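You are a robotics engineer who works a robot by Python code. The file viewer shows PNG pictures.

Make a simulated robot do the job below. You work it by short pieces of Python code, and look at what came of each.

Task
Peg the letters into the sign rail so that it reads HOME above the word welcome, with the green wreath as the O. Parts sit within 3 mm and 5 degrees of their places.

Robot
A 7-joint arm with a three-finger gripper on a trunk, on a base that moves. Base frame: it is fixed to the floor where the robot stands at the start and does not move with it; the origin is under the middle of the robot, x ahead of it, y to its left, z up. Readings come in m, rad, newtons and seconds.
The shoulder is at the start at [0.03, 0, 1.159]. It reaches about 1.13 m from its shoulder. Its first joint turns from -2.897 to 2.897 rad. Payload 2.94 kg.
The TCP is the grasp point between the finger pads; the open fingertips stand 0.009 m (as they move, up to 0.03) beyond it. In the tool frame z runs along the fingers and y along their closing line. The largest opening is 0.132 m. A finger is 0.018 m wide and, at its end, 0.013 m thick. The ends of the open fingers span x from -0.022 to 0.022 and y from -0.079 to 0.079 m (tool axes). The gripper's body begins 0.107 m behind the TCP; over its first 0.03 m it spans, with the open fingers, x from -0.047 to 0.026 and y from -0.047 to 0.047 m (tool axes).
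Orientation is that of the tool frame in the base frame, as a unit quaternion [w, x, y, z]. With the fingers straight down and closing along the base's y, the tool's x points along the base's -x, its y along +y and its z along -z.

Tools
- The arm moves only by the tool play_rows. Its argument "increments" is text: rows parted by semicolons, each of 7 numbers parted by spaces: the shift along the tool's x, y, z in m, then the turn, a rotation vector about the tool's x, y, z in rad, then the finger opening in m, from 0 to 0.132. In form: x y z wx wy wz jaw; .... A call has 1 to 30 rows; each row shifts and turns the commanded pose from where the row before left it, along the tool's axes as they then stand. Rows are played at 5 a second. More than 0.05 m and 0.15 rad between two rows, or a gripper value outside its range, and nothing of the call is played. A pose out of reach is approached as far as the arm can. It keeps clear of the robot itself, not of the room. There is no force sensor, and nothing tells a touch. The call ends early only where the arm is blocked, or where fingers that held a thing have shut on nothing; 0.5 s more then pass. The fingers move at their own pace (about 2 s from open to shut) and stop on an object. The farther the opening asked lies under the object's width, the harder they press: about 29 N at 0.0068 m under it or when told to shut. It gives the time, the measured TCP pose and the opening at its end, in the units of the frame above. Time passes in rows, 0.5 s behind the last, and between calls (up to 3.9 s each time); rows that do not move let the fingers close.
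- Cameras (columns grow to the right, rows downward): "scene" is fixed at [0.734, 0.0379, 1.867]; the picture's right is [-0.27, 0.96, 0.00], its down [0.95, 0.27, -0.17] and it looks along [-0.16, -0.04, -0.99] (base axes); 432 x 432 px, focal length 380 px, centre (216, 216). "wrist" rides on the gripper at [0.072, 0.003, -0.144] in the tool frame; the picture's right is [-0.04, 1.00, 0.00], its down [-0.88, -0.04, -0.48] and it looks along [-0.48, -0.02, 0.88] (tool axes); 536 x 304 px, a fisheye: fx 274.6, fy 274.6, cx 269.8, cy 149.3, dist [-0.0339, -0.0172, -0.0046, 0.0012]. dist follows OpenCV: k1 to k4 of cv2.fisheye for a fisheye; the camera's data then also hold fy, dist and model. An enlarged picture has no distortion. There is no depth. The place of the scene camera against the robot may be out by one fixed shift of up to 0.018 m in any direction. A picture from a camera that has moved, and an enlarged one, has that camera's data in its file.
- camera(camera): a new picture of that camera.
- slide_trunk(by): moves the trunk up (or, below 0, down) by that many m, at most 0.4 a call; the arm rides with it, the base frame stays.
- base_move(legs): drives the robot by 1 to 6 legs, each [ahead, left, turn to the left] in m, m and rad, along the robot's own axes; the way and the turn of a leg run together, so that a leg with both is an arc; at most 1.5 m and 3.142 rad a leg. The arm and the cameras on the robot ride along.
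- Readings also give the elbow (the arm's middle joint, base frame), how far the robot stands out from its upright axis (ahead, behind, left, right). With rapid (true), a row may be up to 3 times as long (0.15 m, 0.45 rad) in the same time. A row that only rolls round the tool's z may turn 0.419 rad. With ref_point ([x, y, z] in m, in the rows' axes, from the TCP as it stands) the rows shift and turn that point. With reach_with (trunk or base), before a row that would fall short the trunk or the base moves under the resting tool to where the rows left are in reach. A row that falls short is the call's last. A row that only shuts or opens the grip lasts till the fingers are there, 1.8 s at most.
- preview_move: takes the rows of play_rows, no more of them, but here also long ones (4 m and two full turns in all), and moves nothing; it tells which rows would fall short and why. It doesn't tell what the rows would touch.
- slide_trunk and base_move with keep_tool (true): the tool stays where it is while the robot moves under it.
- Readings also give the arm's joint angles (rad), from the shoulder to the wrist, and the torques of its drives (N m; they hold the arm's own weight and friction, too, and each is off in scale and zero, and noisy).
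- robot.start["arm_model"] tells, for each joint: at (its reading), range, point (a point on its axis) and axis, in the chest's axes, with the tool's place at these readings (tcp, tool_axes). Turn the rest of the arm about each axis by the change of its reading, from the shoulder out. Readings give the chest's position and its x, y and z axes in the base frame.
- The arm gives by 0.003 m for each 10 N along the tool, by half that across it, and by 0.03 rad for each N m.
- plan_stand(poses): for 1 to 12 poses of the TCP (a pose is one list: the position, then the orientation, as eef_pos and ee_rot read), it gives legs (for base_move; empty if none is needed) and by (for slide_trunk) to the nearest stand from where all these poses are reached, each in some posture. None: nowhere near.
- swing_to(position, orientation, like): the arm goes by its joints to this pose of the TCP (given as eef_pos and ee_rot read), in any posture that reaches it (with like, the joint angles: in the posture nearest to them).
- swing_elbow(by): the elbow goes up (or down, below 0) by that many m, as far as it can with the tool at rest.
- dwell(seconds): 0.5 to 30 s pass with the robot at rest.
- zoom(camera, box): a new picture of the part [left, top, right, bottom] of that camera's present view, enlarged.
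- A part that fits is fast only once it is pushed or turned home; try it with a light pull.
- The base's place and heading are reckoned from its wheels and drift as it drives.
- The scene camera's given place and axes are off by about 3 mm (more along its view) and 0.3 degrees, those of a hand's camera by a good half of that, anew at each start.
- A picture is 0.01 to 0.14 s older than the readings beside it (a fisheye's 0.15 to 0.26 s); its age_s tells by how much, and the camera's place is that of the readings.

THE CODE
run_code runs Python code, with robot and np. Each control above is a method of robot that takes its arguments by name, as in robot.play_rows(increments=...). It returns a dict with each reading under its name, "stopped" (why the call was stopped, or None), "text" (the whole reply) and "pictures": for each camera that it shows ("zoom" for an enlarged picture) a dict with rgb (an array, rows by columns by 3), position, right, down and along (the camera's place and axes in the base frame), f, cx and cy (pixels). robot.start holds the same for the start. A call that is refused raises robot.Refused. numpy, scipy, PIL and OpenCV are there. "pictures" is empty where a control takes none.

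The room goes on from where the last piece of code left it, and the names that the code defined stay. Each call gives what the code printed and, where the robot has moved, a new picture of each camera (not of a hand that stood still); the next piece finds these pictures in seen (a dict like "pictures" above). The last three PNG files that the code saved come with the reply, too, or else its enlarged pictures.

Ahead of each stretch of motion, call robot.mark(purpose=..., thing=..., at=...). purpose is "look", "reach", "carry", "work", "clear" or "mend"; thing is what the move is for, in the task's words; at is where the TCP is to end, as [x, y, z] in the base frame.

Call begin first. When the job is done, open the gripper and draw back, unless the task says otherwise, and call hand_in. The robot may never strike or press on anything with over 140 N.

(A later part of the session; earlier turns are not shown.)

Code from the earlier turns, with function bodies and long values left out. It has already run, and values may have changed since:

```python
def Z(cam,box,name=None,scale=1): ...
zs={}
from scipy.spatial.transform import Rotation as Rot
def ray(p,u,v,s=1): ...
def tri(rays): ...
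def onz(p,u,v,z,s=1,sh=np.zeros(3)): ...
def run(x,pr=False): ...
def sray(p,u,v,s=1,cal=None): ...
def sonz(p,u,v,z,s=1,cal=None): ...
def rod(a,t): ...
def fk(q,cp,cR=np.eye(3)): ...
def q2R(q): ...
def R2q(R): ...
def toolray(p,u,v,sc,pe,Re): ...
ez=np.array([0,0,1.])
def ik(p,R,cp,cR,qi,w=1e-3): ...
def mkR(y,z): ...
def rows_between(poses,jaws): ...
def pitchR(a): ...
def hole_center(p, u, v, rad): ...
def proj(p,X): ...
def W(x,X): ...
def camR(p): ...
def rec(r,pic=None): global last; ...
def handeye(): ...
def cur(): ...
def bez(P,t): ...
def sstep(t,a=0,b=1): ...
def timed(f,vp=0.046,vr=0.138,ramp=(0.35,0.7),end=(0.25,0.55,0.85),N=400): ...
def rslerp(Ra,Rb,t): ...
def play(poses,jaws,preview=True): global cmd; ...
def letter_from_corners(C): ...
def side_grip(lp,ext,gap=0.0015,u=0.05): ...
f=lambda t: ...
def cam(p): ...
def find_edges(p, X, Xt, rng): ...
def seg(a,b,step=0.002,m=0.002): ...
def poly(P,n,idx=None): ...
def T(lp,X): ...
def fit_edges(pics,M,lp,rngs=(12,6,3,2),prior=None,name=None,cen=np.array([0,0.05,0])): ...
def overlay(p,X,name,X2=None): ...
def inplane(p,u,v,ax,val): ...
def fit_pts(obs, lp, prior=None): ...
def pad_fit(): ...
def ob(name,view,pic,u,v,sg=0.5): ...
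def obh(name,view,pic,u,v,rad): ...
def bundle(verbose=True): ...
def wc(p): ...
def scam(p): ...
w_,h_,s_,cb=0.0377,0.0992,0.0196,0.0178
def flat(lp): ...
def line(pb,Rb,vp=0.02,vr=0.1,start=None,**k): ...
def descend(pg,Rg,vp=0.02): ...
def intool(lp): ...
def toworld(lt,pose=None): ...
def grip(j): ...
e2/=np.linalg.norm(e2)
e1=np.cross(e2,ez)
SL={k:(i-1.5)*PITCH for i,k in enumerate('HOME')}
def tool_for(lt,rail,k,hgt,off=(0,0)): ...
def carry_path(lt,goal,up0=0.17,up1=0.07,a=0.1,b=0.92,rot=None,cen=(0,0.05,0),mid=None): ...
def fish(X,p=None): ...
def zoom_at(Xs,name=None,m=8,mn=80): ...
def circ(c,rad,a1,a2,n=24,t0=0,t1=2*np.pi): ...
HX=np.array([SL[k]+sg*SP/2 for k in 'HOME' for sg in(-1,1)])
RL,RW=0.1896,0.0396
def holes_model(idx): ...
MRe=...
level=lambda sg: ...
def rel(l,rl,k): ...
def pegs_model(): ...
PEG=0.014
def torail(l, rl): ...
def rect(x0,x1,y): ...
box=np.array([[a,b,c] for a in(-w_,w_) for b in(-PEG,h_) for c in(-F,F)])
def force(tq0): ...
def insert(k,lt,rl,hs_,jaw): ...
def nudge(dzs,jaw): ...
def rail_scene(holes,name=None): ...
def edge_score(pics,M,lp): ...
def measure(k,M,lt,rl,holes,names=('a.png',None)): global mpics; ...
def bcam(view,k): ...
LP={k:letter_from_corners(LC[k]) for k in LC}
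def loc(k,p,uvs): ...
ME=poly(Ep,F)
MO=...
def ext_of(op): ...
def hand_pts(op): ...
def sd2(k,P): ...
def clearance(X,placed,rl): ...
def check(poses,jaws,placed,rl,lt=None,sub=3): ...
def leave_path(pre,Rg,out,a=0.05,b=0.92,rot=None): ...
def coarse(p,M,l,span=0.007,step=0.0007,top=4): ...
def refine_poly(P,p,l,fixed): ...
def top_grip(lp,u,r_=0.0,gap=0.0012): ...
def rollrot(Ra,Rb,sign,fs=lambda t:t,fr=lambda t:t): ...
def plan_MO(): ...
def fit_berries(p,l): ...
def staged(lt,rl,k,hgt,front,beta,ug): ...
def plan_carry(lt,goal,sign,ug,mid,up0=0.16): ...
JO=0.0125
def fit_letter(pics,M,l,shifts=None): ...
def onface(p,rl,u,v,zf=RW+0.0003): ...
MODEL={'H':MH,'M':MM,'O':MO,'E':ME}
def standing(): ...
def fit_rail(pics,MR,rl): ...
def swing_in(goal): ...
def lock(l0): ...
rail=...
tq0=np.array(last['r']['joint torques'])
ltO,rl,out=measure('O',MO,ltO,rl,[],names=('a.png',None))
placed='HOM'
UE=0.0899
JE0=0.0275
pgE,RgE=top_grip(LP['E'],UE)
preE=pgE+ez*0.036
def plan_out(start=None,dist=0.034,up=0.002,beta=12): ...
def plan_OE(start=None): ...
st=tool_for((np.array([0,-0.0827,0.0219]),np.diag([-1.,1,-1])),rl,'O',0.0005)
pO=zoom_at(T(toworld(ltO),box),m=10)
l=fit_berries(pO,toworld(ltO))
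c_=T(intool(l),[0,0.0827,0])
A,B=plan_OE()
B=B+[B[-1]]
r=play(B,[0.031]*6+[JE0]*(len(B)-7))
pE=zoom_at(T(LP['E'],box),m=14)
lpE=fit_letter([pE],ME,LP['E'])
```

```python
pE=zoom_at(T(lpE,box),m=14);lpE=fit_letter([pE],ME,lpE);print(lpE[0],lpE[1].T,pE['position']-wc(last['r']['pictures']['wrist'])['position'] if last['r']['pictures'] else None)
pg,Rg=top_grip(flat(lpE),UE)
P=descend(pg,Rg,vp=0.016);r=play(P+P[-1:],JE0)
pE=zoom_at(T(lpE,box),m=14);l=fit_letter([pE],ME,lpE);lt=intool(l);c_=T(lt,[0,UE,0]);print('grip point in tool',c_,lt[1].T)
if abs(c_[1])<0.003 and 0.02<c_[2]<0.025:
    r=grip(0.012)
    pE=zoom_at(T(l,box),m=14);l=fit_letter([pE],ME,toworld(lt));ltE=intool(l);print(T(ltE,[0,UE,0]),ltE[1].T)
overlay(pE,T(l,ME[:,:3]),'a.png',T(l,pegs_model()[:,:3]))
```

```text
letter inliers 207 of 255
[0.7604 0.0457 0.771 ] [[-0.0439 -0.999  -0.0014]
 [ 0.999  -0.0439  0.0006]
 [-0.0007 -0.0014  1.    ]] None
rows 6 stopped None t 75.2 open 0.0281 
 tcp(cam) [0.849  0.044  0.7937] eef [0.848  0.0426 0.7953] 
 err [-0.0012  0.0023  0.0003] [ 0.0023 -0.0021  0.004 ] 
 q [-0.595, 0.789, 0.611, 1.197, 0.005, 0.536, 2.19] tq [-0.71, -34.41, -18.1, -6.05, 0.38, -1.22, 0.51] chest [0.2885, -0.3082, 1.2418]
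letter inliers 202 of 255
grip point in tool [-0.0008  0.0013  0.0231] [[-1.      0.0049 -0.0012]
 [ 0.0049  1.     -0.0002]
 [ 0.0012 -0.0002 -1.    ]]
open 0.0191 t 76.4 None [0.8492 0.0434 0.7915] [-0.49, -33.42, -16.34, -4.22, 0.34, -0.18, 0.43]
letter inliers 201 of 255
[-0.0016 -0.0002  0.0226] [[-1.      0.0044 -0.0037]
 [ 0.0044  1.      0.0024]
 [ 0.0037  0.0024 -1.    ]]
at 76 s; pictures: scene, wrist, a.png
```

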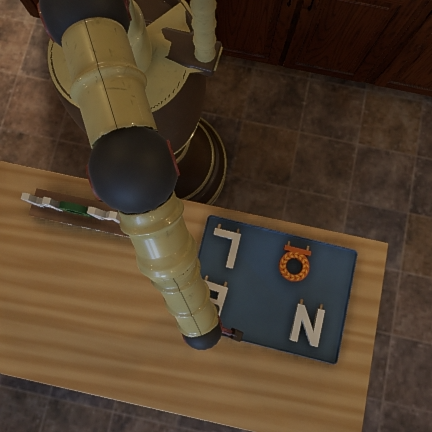

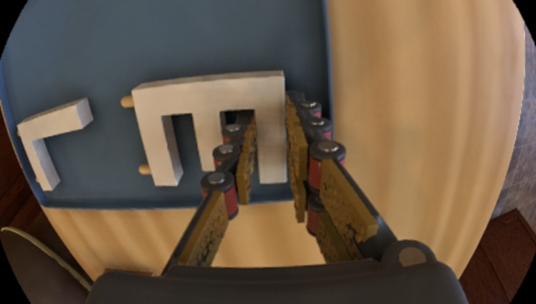

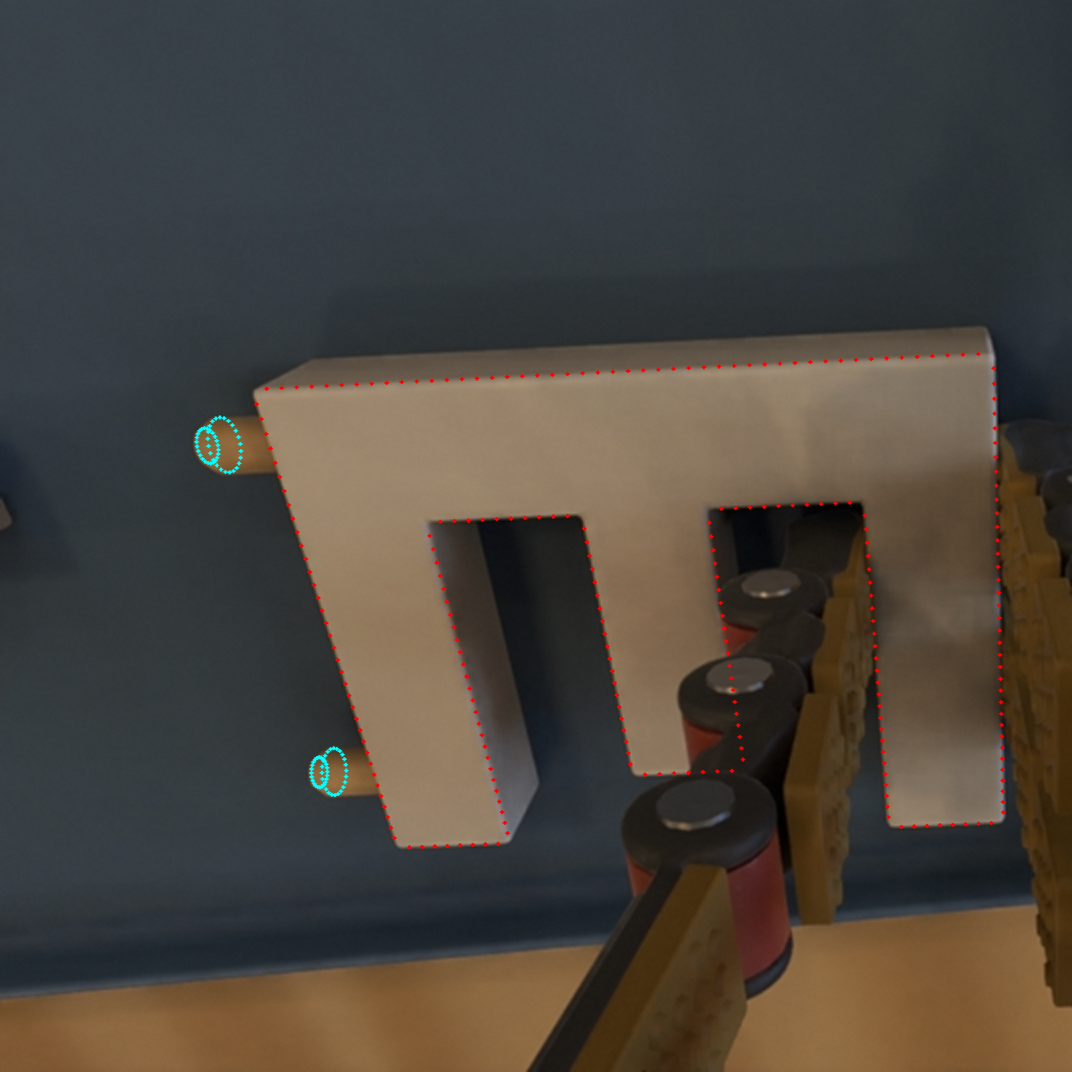

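```python
JE=0.012
rl0=(np.array([0.6625,-0.3252,0.7968]),mkR([0.005,0,1],[0.998,0.0615,-0.005]))
goal=tool_for(ltE,rl0,'E',PEG+0.007,(0.001,0))
p0,Ra=cur();rot=rollrot(Ra,goal[1],-1,fs=lambda t:sstep(t,0.08,1.05)/sstep(1,0.08,1.05),fr=lambda t:sstep(t,0.07,0.82))
Pc=[p0,p0+ez*0.11,p0+ez*0.18,goal[0]+e1*0.04+e2*0.05+ez*0.05,goal[0]+ez*0.035,goal[0]]
poses,tt=timed(lambda t:(bez(Pc,t),rot(t)),vr=0.149,vp=0.04,ramp=(0.4,0.8),end=(0.2,0.5,0.85))
print(len(poses))
Epts=np.vstack([ME[::4,:3],ME[::4,:3]*[1,1,-1],pegs_model()[::6,:3]])
fin=[tool_for(ltE,rl0,'E',-0.005)]
check(poses+fin,0.02,placed,rl0,T(ltE,Epts))
print(robot.preview_move(increments=';'.join(rows_between(poses+fin,[JE]*40)))['text'])
```

```text
swing 1.5811544096276358 roll -3.238619504849817
30
[0.8491 0.0434 0.8074] clear 0.2674 low 0.765 [-0.59  0.77  0.6   1.2   0.01  0.55  2.19] 0.0
[0.8482 0.0421 0.8392] clear 0.2651 low 0.787 [-0.59  0.71  0.6   1.24  0.01  0.58  2.18] 0.0
[0.8444 0.0369 0.8697] clear 0.2493 low 0.818 [-0.58  0.67  0.58  1.27  0.03  0.65  2.01] 0.0
[0.8404 0.0314 0.8853] clear 0.2319 low 0.843 [-0.57  0.65  0.57  1.27  0.06  0.71  1.84] 0.0
[0.836  0.0255 0.8965] clear 0.2160 low 0.856 [-0.56  0.64  0.56  1.27  0.08  0.76  1.67] 0.0
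[0.8315 0.0192 0.9053] clear 0.2024 low 0.866 [-0.54  0.64  0.55  1.27  0.1   0.82  1.5 ] 0.0
[0.8267 0.0126 0.9125] clear 0.1914 low 0.872 [-0.53  0.64  0.54  1.27  0.12  0.87  1.33] 0.0
[0.8217 0.0058 0.9185] clear 0.1833 low 0.878 [-0.52  0.64  0.54  1.26  0.14  0.92  1.17] 0.0
[ 0.8165 -0.0014  0.9237] clear 0.1774 low 0.882 [-0.5   0.64  0.53  1.26  0.15  0.97  1.01] 0.0
[ 0.8111 -0.0088  0.9281] clear 0.1718 low 0.885 [-0.49  0.65  0.53  1.25  0.16  1.02  0.85] 0.0
[ 0.8055 -0.0164  0.932 ] clear 0.1603 low 0.888 [-0.48  0.66  0.52  1.25  0.17  1.07  0.69] 0.0
[ 0.7997 -0.0243  0.9353] clear 0.1511 low 0.889 [-0.46  0.67  0.52  1.24  0.18  1.12  0.54] 0.0
[ 0.7938 -0.0325  0.9381] clear 0.1441 low 0.891 [-0.45  0.68  0.51  1.23  0.19  1.17  0.38] 0.0
[ 0.7877 -0.0408  0.9405] clear 0.1390 low 0.893 [-0.44  0.69  0.51  1.23  0.2   1.22  0.23] 0.0
[ 0.7814 -0.0494  0.9425] clear 0.1347 low 0.887 [-0.42  0.7   0.51  1.22  0.2   1.27  0.07] 0.0
[ 0.775  -0.0583  0.9441] clear 0.1292 low 0.881 [-0.41  0.71  0.51  1.21  0.21  1.32 -0.08] 0.0
[ 0.7684 -0.0674  0.9454] clear 0.1245 low 0.875 [-0.39  0.73  0.51  1.2   0.21  1.36 -0.23] 0.0
[ 0.7616 -0.0767  0.9464] clear 0.1198 low 0.869 [-0.38  0.75  0.5   1.2   0.21  1.41 -0.38] 0.0
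[ 0.7546 -0.0863  0.9469] clear 0.1146 low 0.863 [-0.37  0.77  0.5   1.19  0.21  1.46 -0.53] 0.0
[ 0.7474 -0.0963  0.9471] clear 0.1091 low 0.857 [-0.35  0.79  0.5   1.18  0.21  1.51 -0.68] 0.0
[ 0.7399 -0.1066  0.947 ] clear 0.1018 low 0.850 [-0.34  0.81  0.5   1.17  0.21  1.56 -0.83] 0.0
[ 0.7321 -0.1174  0.9463] clear 0.0926 low 0.844 [-0.32  0.84  0.5   1.16  0.21  1.61 -0.97] 0.0
[ 0.7239 -0.1287  0.9452] clear 0.0816 low 0.839 [-0.31  0.87  0.5   1.15  0.2   1.66 -1.11] 0.0
[ 0.715  -0.1409  0.9433] clear 0.0689 low 0.835 [-0.29  0.9   0.5   1.14  0.2   1.72 -1.25] 0.0
[ 0.7051 -0.1546  0.9402] clear 0.0537 low 0.832 [-0.27  0.95  0.5   1.13  0.19  1.78 -1.38] 0.0
[ 0.693  -0.1714  0.9342] clear 0.0348 low 0.827 [-0.25  1.01  0.5   1.1   0.18  1.86 -1.48] 0.0
[ 0.6826 -0.1859  0.9246] clear 0.0201 low 0.819 [-0.23  1.1   0.49  1.07  0.16  1.95 -1.49] 0.0
[ 0.6783 -0.1919  0.9148] clear 0.0143 low 0.810 [-0.22  1.16  0.48  1.04  0.16  2.   -1.5 ] 0.0
[ 0.6776 -0.1929  0.9078] clear 0.0134 low 0.804 [-0.22  1.24  0.38  1.09  0.16  2.01 -1.5 ] 0.0
[ 0.6775 -0.1939  0.8818] clear 0.0124 low 0.778 [-0.22  1.3   0.37  1.04  0.16  2.   -1.5 ] 0.0
every row is in reach
at 76 s; pictures: scene, wrist
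```

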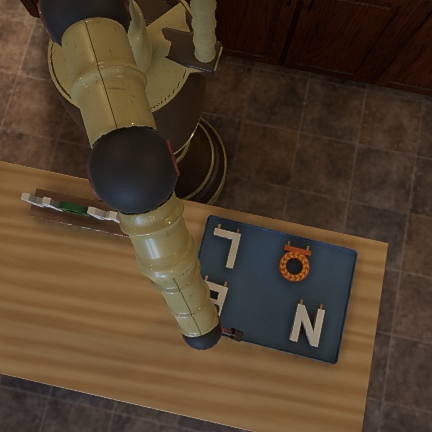

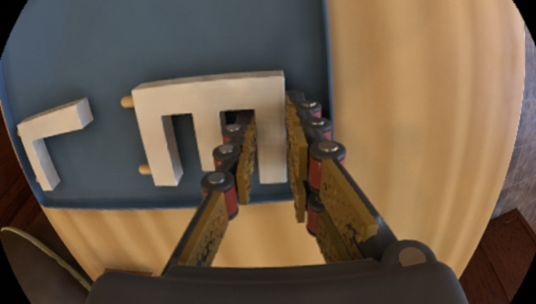

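```python
robot.mark(purpose='carry',thing='letter E',at=tool_for(ltE,rl0,'E',0)[0].tolist())
r=play(poses+poses[-1:],JE)
def measure(k,M,lt,rl,holes,names=('a.png',None)):
    global mpics
    l=toworld(lt);pA=zoom_at(T(l,box),names[1]);i=2*'HOME'.index(k)
    pC=zoom_at(T(rl,[[HX[i],0,0],[HX[i+1],0,0],[HX[i],0.02,0],[HX[i+1],0.02,0]]),m=14)
    pics=[pA,pC]+[zoom_at(T(rl,[[x,y,z] for x in(x0,x1) for y in(-0.03,0) for z in(-RW,RW)])) for x0,x1 in((0.02,0.11),(0.09,RL))]
    mpics=pics
    l=fit_letter([pA,pC],M,l)
    MR=np.vstack([holes_model(holes),MRe]) if holes else MRe
    rl=fit_rail(pics,MR,rl)
    out=rel(l,rl,k);print('rail',rl[0],rl[1][:,0],rl[1][:,1]);lt2=intool(l);print('slip',(T(lt2,[0,0,0])-T(lt,[0,0,0]))*1000,np.degrees(Rot.from_matrix(lt[1].T@lt2[1]).as_rotvec()))
    overlay(pC,np.vstack([T(l,pegs_model()[:,:3]),T(l,M[:,:3])]),names[0],T(rl,MR[:,:3]))
    return lt2,rl,out
ltE,rl,out=measure('E',ME,ltE,rl0,[6,7])
def scene_check(lt,rl,box_,name='c.png'):
    pS=scam(Z('scene',box_));ls=torail(toworld(lt),rl)
    overlay(pS,T(ls,np.vstack(rect(-w_,w_,h_)+rect(w_-0.01,w_,0))[:,:3]),name,T(rail,np.vstack([MRe,holes_model([6,7])])[:,:3]))
scene_check(ltE,rl,[100,188,172,260])
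```

```text
rows 30 stopped None t 82.8 open 0.0191 
 tcp(cam) [ 0.679  -0.1928  0.9104] eef [ 0.6788 -0.1921  0.9099] 
 err [0.0014 0.0001 0.0026] [0.0006 0.0038 0.0002] 
 q [-0.223, 1.194, 0.45, 1.054, 0.162, 2.011, -1.501] tq [0.21, -38.07, -15.09, -2.94, 0.34, 2.31, 0.53] chest [0.2904, -0.3085, 1.242]
letter inliers 252 of 255
rail inliers 464
fit n 759 median res 0.11 inl 0.95
peg tips (along, up, front) mm [[0.34, 7.18, 2.34], [0.34, 7.33, 2.5]] rot deg [-0.04 -0.16  0.16]
rail [ 0.6617 -0.3244  0.7995] [-0.0656  0.9978 -0.0013] [0.0082 0.0019 1.    ]
slip [-0.0779  0.043  -0.1792] [-0.065   0.0599  0.0171]
at 83 s; pictures: scene, wrist, a.png, c.png
```

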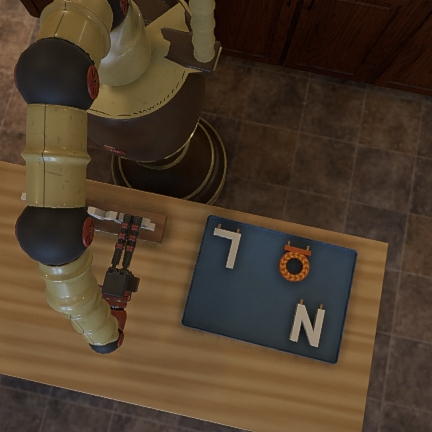

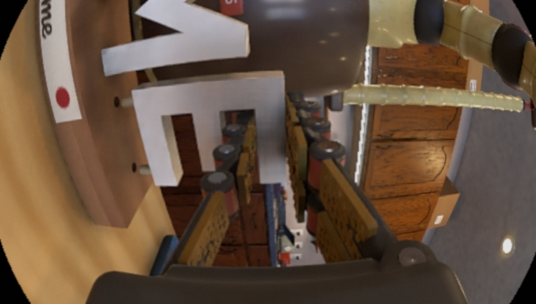

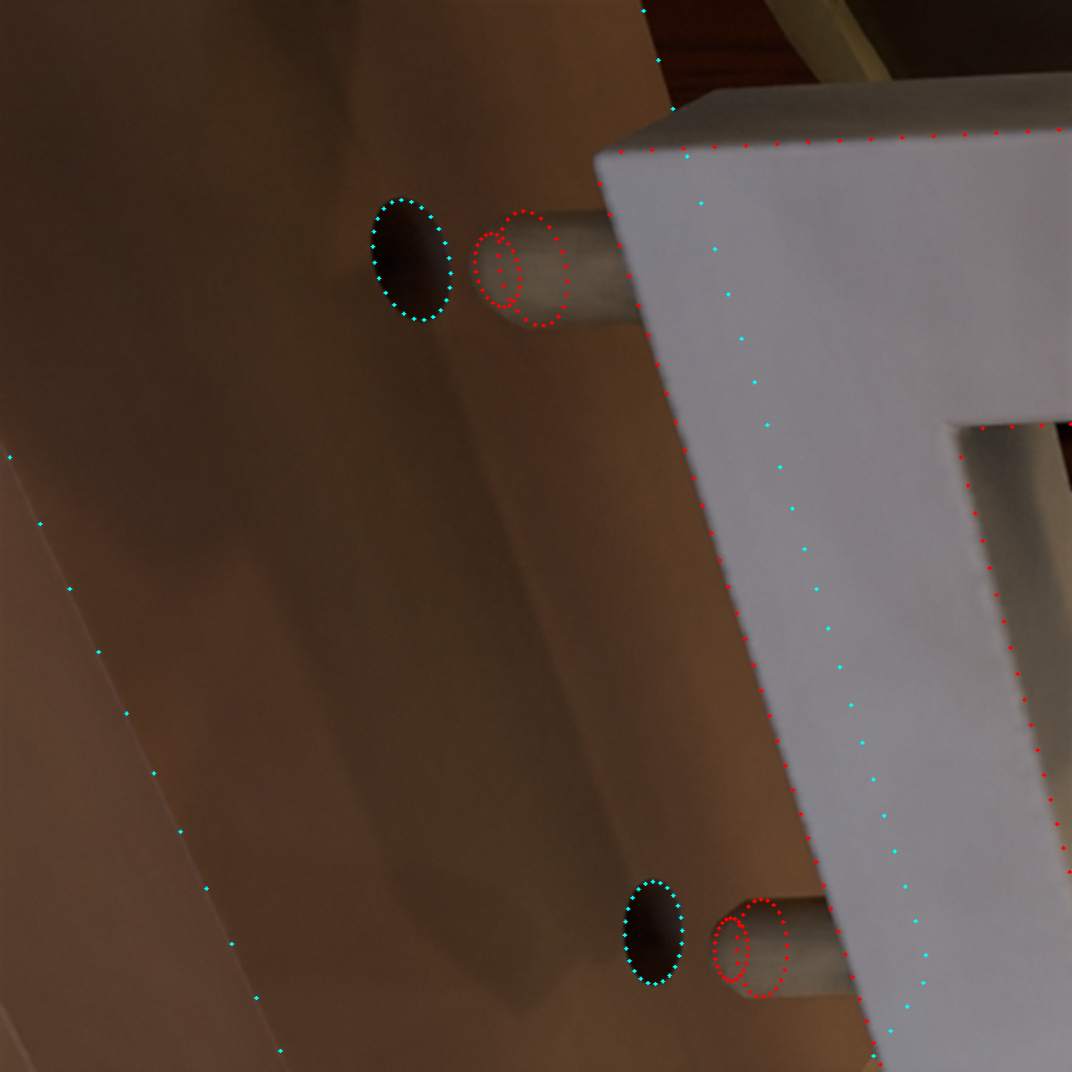

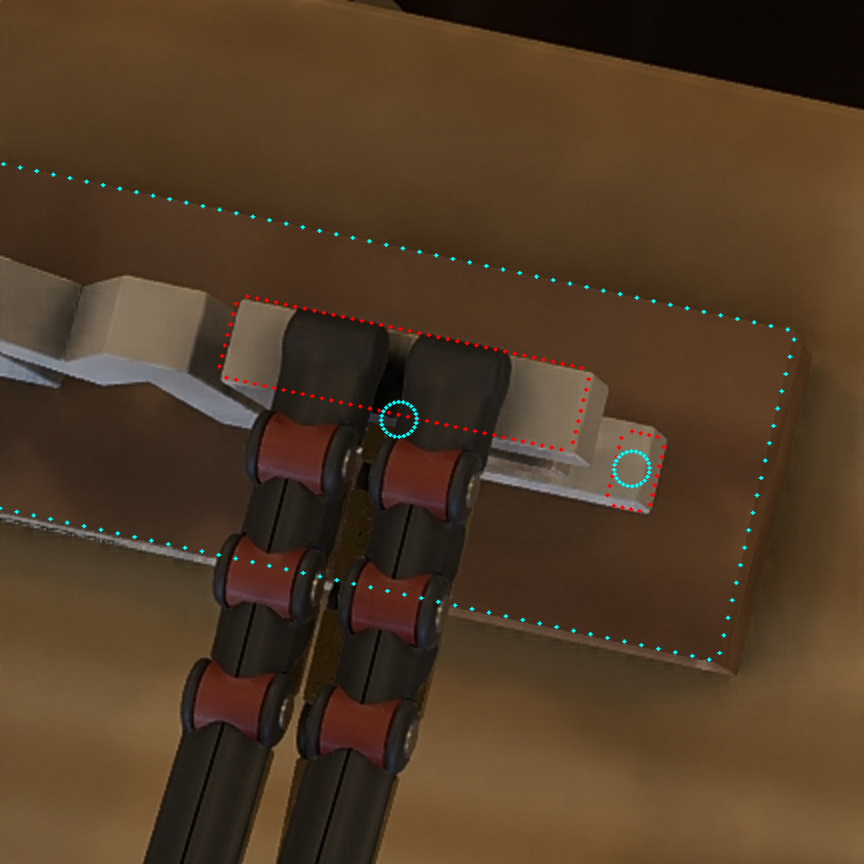

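```python
g=tool_for(ltE,rl,'E',PEG+0.003);r=play([cur(),g,g],JE)
ltE,rl,out=measure('E',ME,ltE,rl,[6,7],names=('b.png',None))
if abs(out[:,[0,2]]).max()<0.0012:
    tq0=np.array(last['r']['joint torques'])
    robot.mark(purpose='work',thing='letter E',at=tool_for(ltE,rl,'E',0)[0].tolist())
    r=insert('E',ltE,rl,[0.015,0.012,0.008,0.004,0.0005,-0.002,-0.0045,-0.0045],JE);force(tq0)
    ltE,rl,out=measure('E',ME,ltE,rl,[],names=('a.png',None))
```

```text
rows 2 stopped None t 83.7 open 0.0191 
 tcp(cam) [ 0.6775 -0.1933  0.9053] eef [ 0.6764 -0.1937  0.9048] 
 err [ 0.0009 -0.0004 -0.0009] [ 0.003  -0.002  -0.0031] 
 q [-0.222, 1.22, 0.41, 1.086, 0.161, 1.997, -1.503] tq [0.59, -37.53, -15.44, -2.8, 0.34, 2.31, 0.47] chest [0.2904, -0.3085, 1.242]
letter inliers 254 of 255
rail inliers 437
fit n 701 median res 0.18 inl 0.93
peg tips (along, up, front) mm [[-0.02, 3.48, -0.37], [-0.02, 3.59, -0.21]] rot deg [ 0.13 -0.17  0.12]
rail [ 0.6631 -0.3244  0.798 ] [-0.0656  0.9978 -0.0005] [0.0042 0.0008 1.    ]
slip [-0.0063 -0.0058  0.0485] [0.0235 0.0143 0.0014]
rows 8 stopped None t 85.3 open 0.0191 
 tcp(cam) [ 0.6762 -0.1932  0.8863] eef [ 0.6771 -0.1934  0.8874] 
 err [-0.0013 -0.0001  0.0031] [-0.0029  0.0143  0.0019] 
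 q [-0.223, 1.276, 0.398, 1.038, 0.159, 2.011, -1.501] tq [-0.34, -27.92, -11.87, -4.13, 0.24, -4.89, 0.63] chest [0.2889, -0.3104, 1.2427]
force on letter ~ [ -1.8   1.1 -24.6]
letter inliers 269 of 255
rail inliers 273
fit n 376 median res 0.12 inl 0.93
peg tips (along, up, front) mm [[-0.35, -13.7, -0.14], [-0.35, -13.64, -0.27]] rot deg [-0.12  0.14  0.07]
rail [ 0.6616 -0.3241  0.7968] [-0.0658  0.9978 -0.0015] [0.0092 0.0022 1.    ]
slip [-0.2569  0.1266 -0.8396] [-0.6598  0.0361  0.1216]
at 85 s; pictures: scene, wrist, b.png, a.png
```

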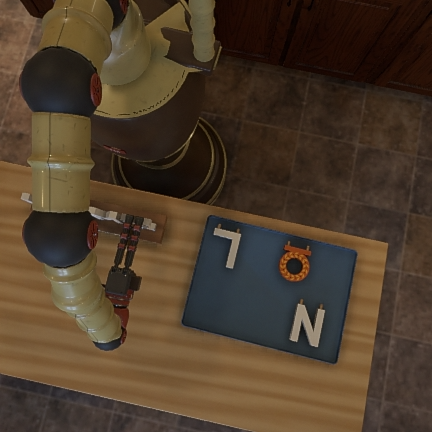

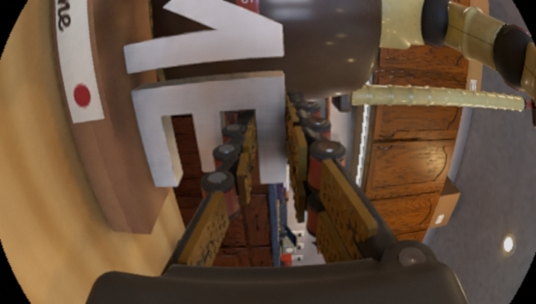

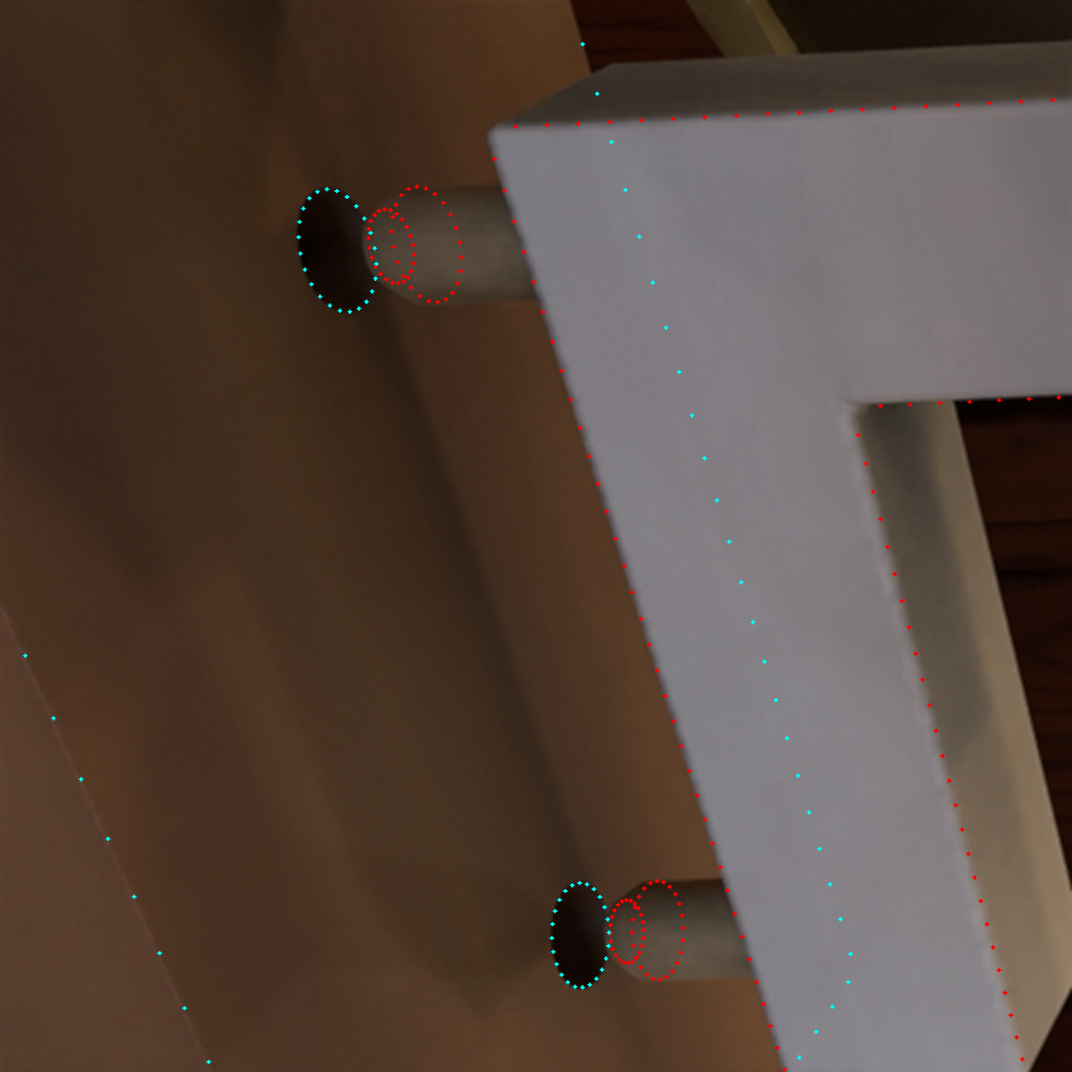

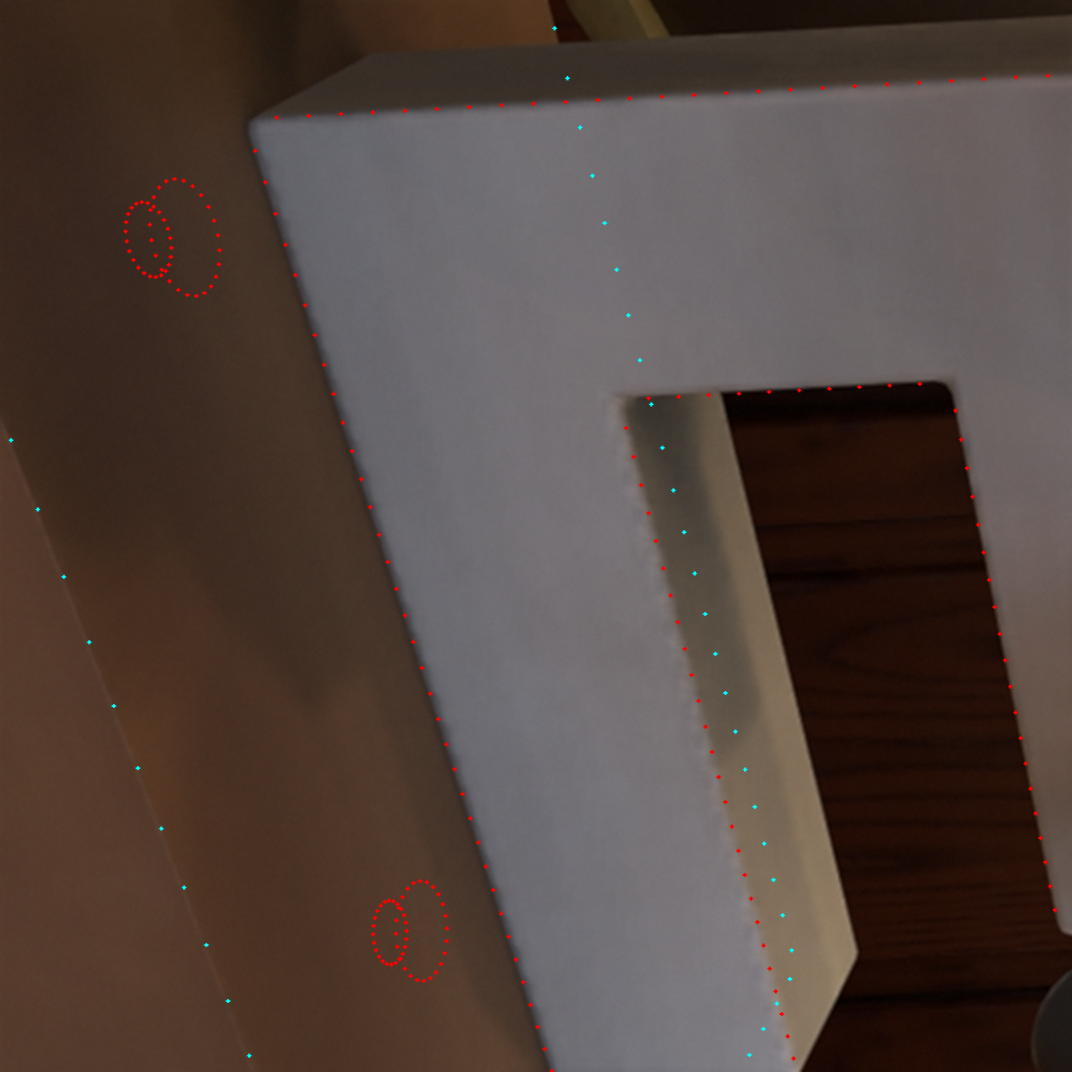

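```python
placed='HOME'
pF=T(rl0,[0.04,0.17,0.14]);RF=mkR(e2,-e1*np.cos(0.6)-ez*np.sin(0.6))
robot.mark(purpose='clear',thing='letter E',at=pF.tolist())
r=nudge([0.002,0.0038,0],0.028)
l=toworld(ltE);pE=zoom_at(T(l,box),m=14);l=fit_letter([pE],ME,l);c_=T(intool(l),[0,UE,0]);print(c_)
rlE=(T(l,[-SL['E'],0,0]),l[1])
p0,Ra=cur();A=plan_out((p0+Ra[:,1]*c_[1],Ra),dist=0.032,beta=9);A[0]=(p0,Ra);p1,R1=A[-1]
rot=rollrot(R1,RF,0,fs=lambda t:np.sin(t*np.pi/2),fr=lambda t:t)
B=timed(lambda t:(bez([p1,p1+e1*0.07+ez*0.03,pF],t),rot(t)),vr=0.149,ramp=(0.6,),end=(0.3,0.7))[0]
P=A+B[1:]+B[-1:]
J=[0.028]*(len(A)+1)+list(np.interp(np.arange(len(P)-len(A)-2),[0,8],[0.04,0.132]))
check(P,J,placed,rlE)
```

```text
rows 3 stopped None t 86.3 open 0.0281 
 tcp(cam) [ 0.6766 -0.1933  0.8874] eef [ 0.6758 -0.1951  0.8866] 
 err [ 0.0004 -0.0001 -0.0047] [ 0.0005 -0.0146 -0.0013] 
 q [-0.223, 1.258, 0.407, 1.056, 0.157, 1.99, -1.501] tq [0.79, -37.87, -14.85, -2.26, 0.29, 1.99, 0.48] chest [0.2909, -0.3087, 1.2425]
letter inliers 201 of 255
[-0.0007  0.0005  0.0215]
swing 0.45030338484758853 roll 1.5649261572686832
[ 0.6808 -0.193   0.8886] clear 0.0040 low 0.828 [-0.22  1.26  0.4   1.04  0.16  1.99 -1.5 ] 0.0
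[ 0.6893 -0.1925  0.8902] clear 0.0040 low 0.837 [-0.22  1.25  0.39  1.04  0.15  1.97 -1.5 ] 0.0
[ 0.6998 -0.1919  0.8925] clear 0.0039 low 0.848 [-0.22  1.23  0.39  1.04  0.15  1.95 -1.49] 0.0
[ 0.7082 -0.1914  0.8946] clear 0.0097 low 0.856 [-0.22  1.21  0.38  1.04  0.14  1.93 -1.49] 0.0
[ 0.715  -0.1912  0.8976] clear 0.0166 low 0.859 [-0.21  1.19  0.38  1.04  0.14  1.91 -1.41] 0.0
[ 0.7258 -0.1919  0.9028] clear 0.0245 low 0.862 [-0.21  1.16  0.38  1.05  0.14  1.88 -1.28] 0.0
[ 0.7361 -0.1939  0.9081] clear 0.0352 low 0.862 [-0.2   1.13  0.37  1.06  0.13  1.84 -1.15] 0.0
[ 0.7457 -0.1972  0.9136] clear 0.0458 low 0.863 [-0.2   1.1   0.37  1.07  0.12  1.81 -1.03] 0.0
[ 0.7548 -0.2019  0.9193] clear 0.0564 low 0.865 [-0.19  1.07  0.37  1.09  0.11  1.78 -0.9 ] 0.0
[ 0.7632 -0.208   0.9252] clear 0.0671 low 0.869 [-0.18  1.04  0.37  1.1   0.1   1.75 -0.77] 0.0
[ 0.7711 -0.2155  0.9314] clear 0.0780 low 0.875 [-0.17  1.01  0.37  1.11  0.08  1.72 -0.64] 0.0
[ 0.7784 -0.2246  0.9379] clear 0.0892 low 0.883 [-0.15  0.98  0.37  1.13  0.07  1.7  -0.51] 0.0
[ 0.785  -0.2352  0.9446] clear 0.1008 low 0.895 [-0.14  0.96  0.37  1.14  0.06  1.68 -0.38] 0.0
[ 0.7909 -0.2474  0.9515] clear 0.1132 low 0.909 [-0.12  0.94  0.37  1.14  0.04  1.67 -0.25] 0.0
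[ 0.7962 -0.2612  0.9587] clear 0.1265 low 0.926 [-0.1   0.93  0.37  1.15  0.02  1.67 -0.12] 0.0
[ 0.7994 -0.2719  0.9639] clear 0.1330 low 0.941 [-0.08  0.92  0.36  1.15  0.01  1.68 -0.04] 0.0
[ 0.8006 -0.2767  0.9661] clear 0.1370 low 0.943 [-0.08  0.92  0.36  1.15  0.01  1.68  0.  ] 0.0
[ 0.8006 -0.2767  0.9661] clear 0.1384 low 0.943 [-0.08  0.92  0.36  1.15  0.01  1.68  0.  ] 0.0
at 86 s; pictures: scene, wrist, 392_zoom.png
```

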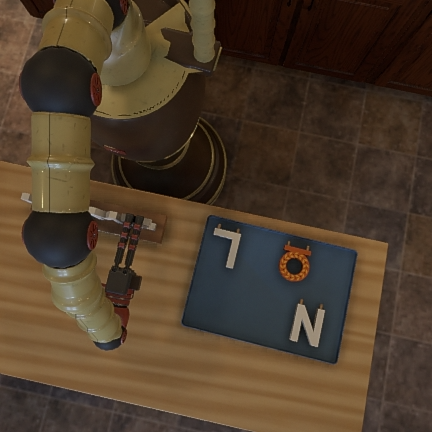

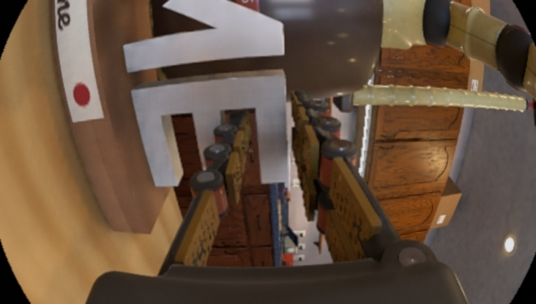

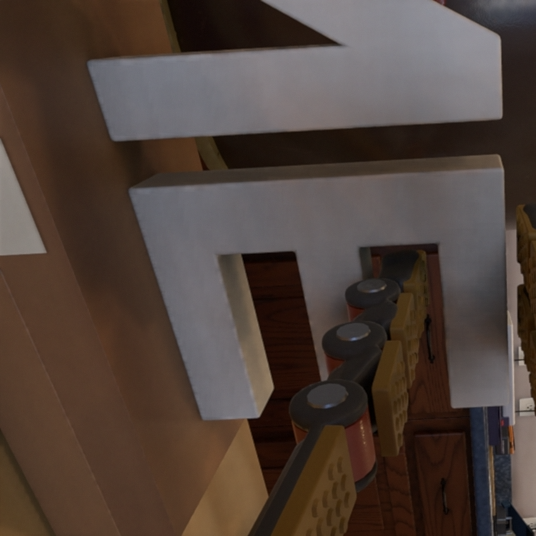

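```python
r=play(P,J)
pAll=zoom_at(T(rl0,[[x,y,z] for x in(-RL,RL) for y in(-0.036,0.1) for z in(-RW,RW)]),'a.png',m=4)
pics=[pAll,pAll]+[zoom_at(T(rl0,[[x,y,z] for x in(SL[k]-0.06,SL[k]+0.06) for y,z in((-0.036,RW),(0.1,0))])) for k in 'HOME']
rl=fit_rail(pics,MRe,rl0)
pts=[]
for k in 'HOME':
    l0=(T(rl,[SL[k],0,0]),rl[1]);p=zoom_at(T(l0,box))
    l=fit_letter([p],MODEL[k],l0)
    print(k,'offset mm (along, up, front)',((l[0]-l0[0])@rl[1]*1000).round(1),'turn deg',np.degrees(Rot.from_matrix(rl[1].T@l[1]).as_rotvec()).round(1))
zs['end']=Z('scene',[175,200,370,375],'c.png',2)
```

```text
rows 18 stopped None t 90.0 open 0.1316 
 tcp(cam) [ 0.8018 -0.2775  0.9661] eef [ 0.8022 -0.2783  0.9662] 
 err [ 0.0011 -0.0009  0.    ] [-0.0038  0.0006 -0.0039] 
 q [-0.077, 0.908, 0.365, 1.155, 0.005, 1.681, 0.007] tq [0.26, -38.22, -19.09, -6.32, 0.27, 1.61, 0.37] chest [0.2919, -0.3102, 1.2422]
rail inliers 1623
fit n 1886 median res 0.30 inl 0.81
letter inliers 202 of 238
H offset mm (along, up, front) [0.8 1.3 0.7] turn deg [-0.1  0.2 -0.1]
berries 14 rms 0.09
O offset mm (along, up, front) [0.3 1.5 0.9] turn deg [-0.  -0.3 -0.1]
letter inliers 243 of 258
M offset mm (along, up, front) [-0.1  0.7  0.2] turn deg [-0.1 -0.  -0.1]
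letter inliers 204 of 255
E offset mm (along, up, front) [-0.4  0.2 -0.4] turn deg [-0.   0.3 -0.1]
at 90 s; pictures: scene, wrist, a.png, c.png
```

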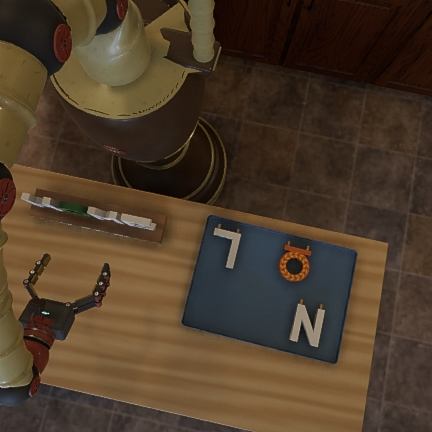

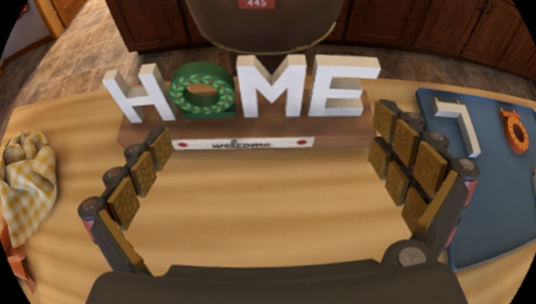

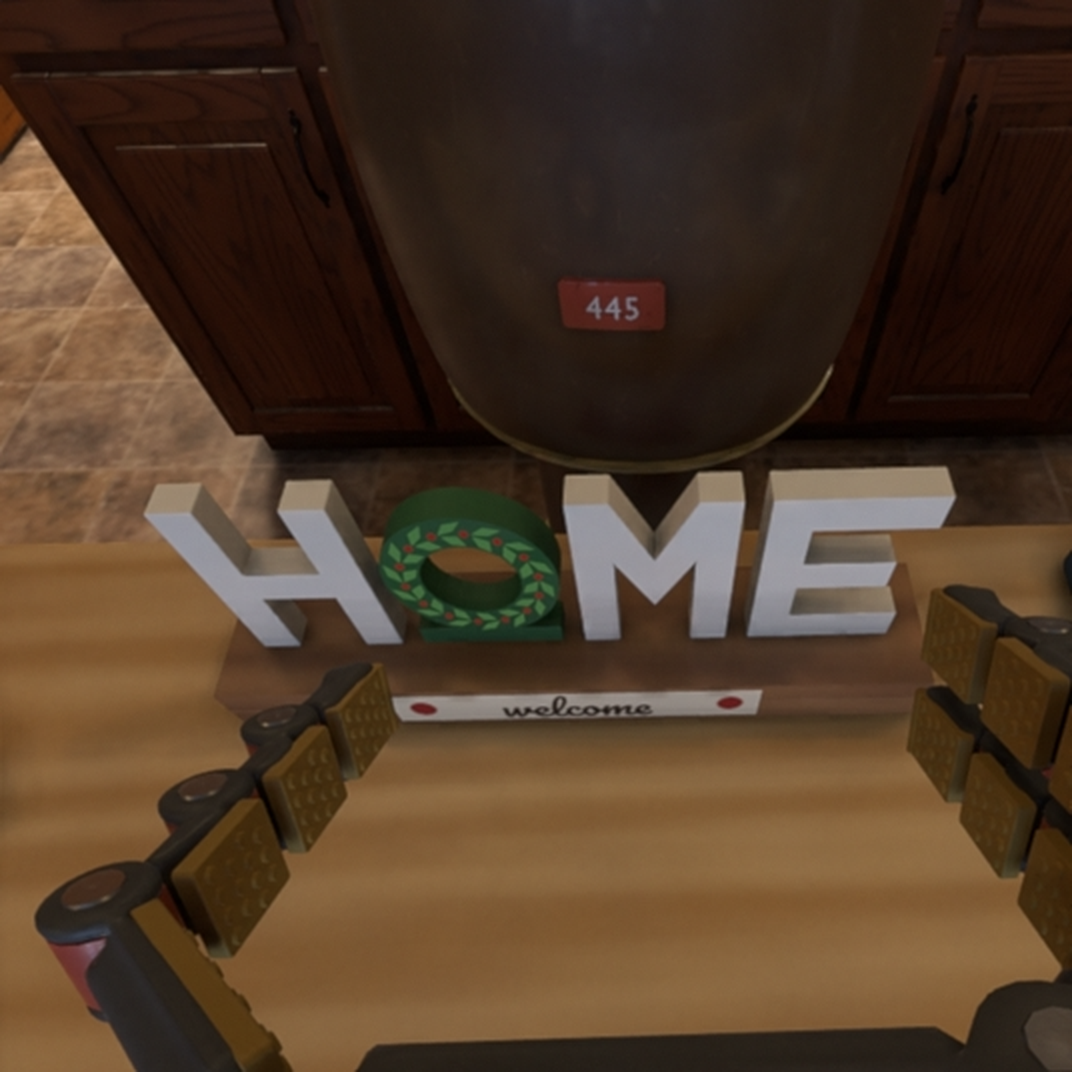

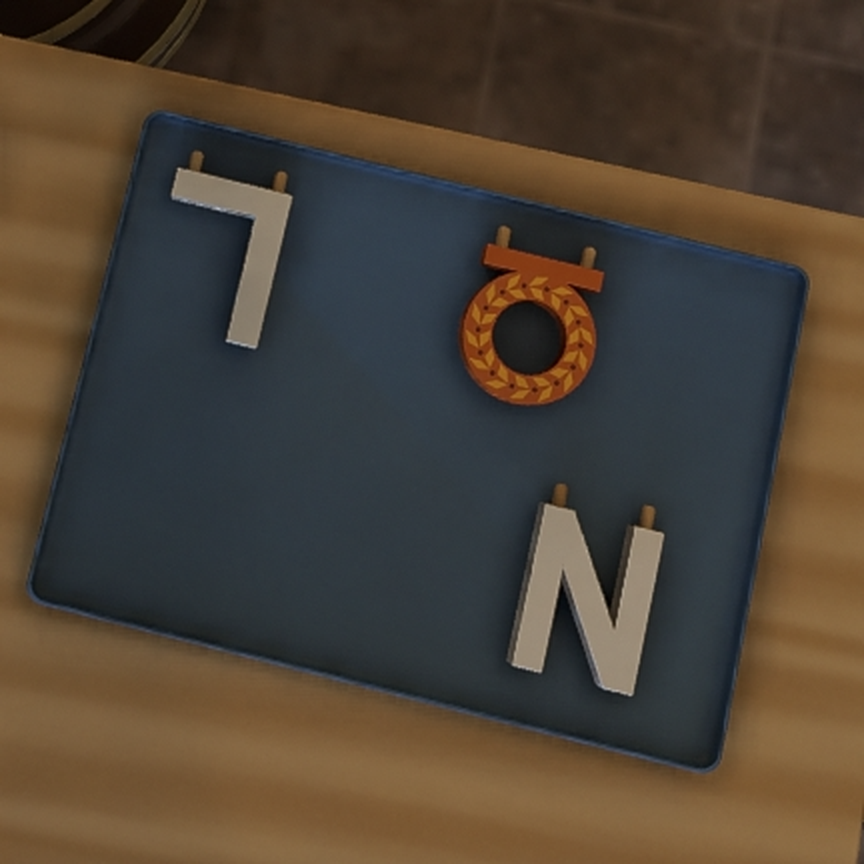

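Request:
hand_in()

```text
Handed in.
```

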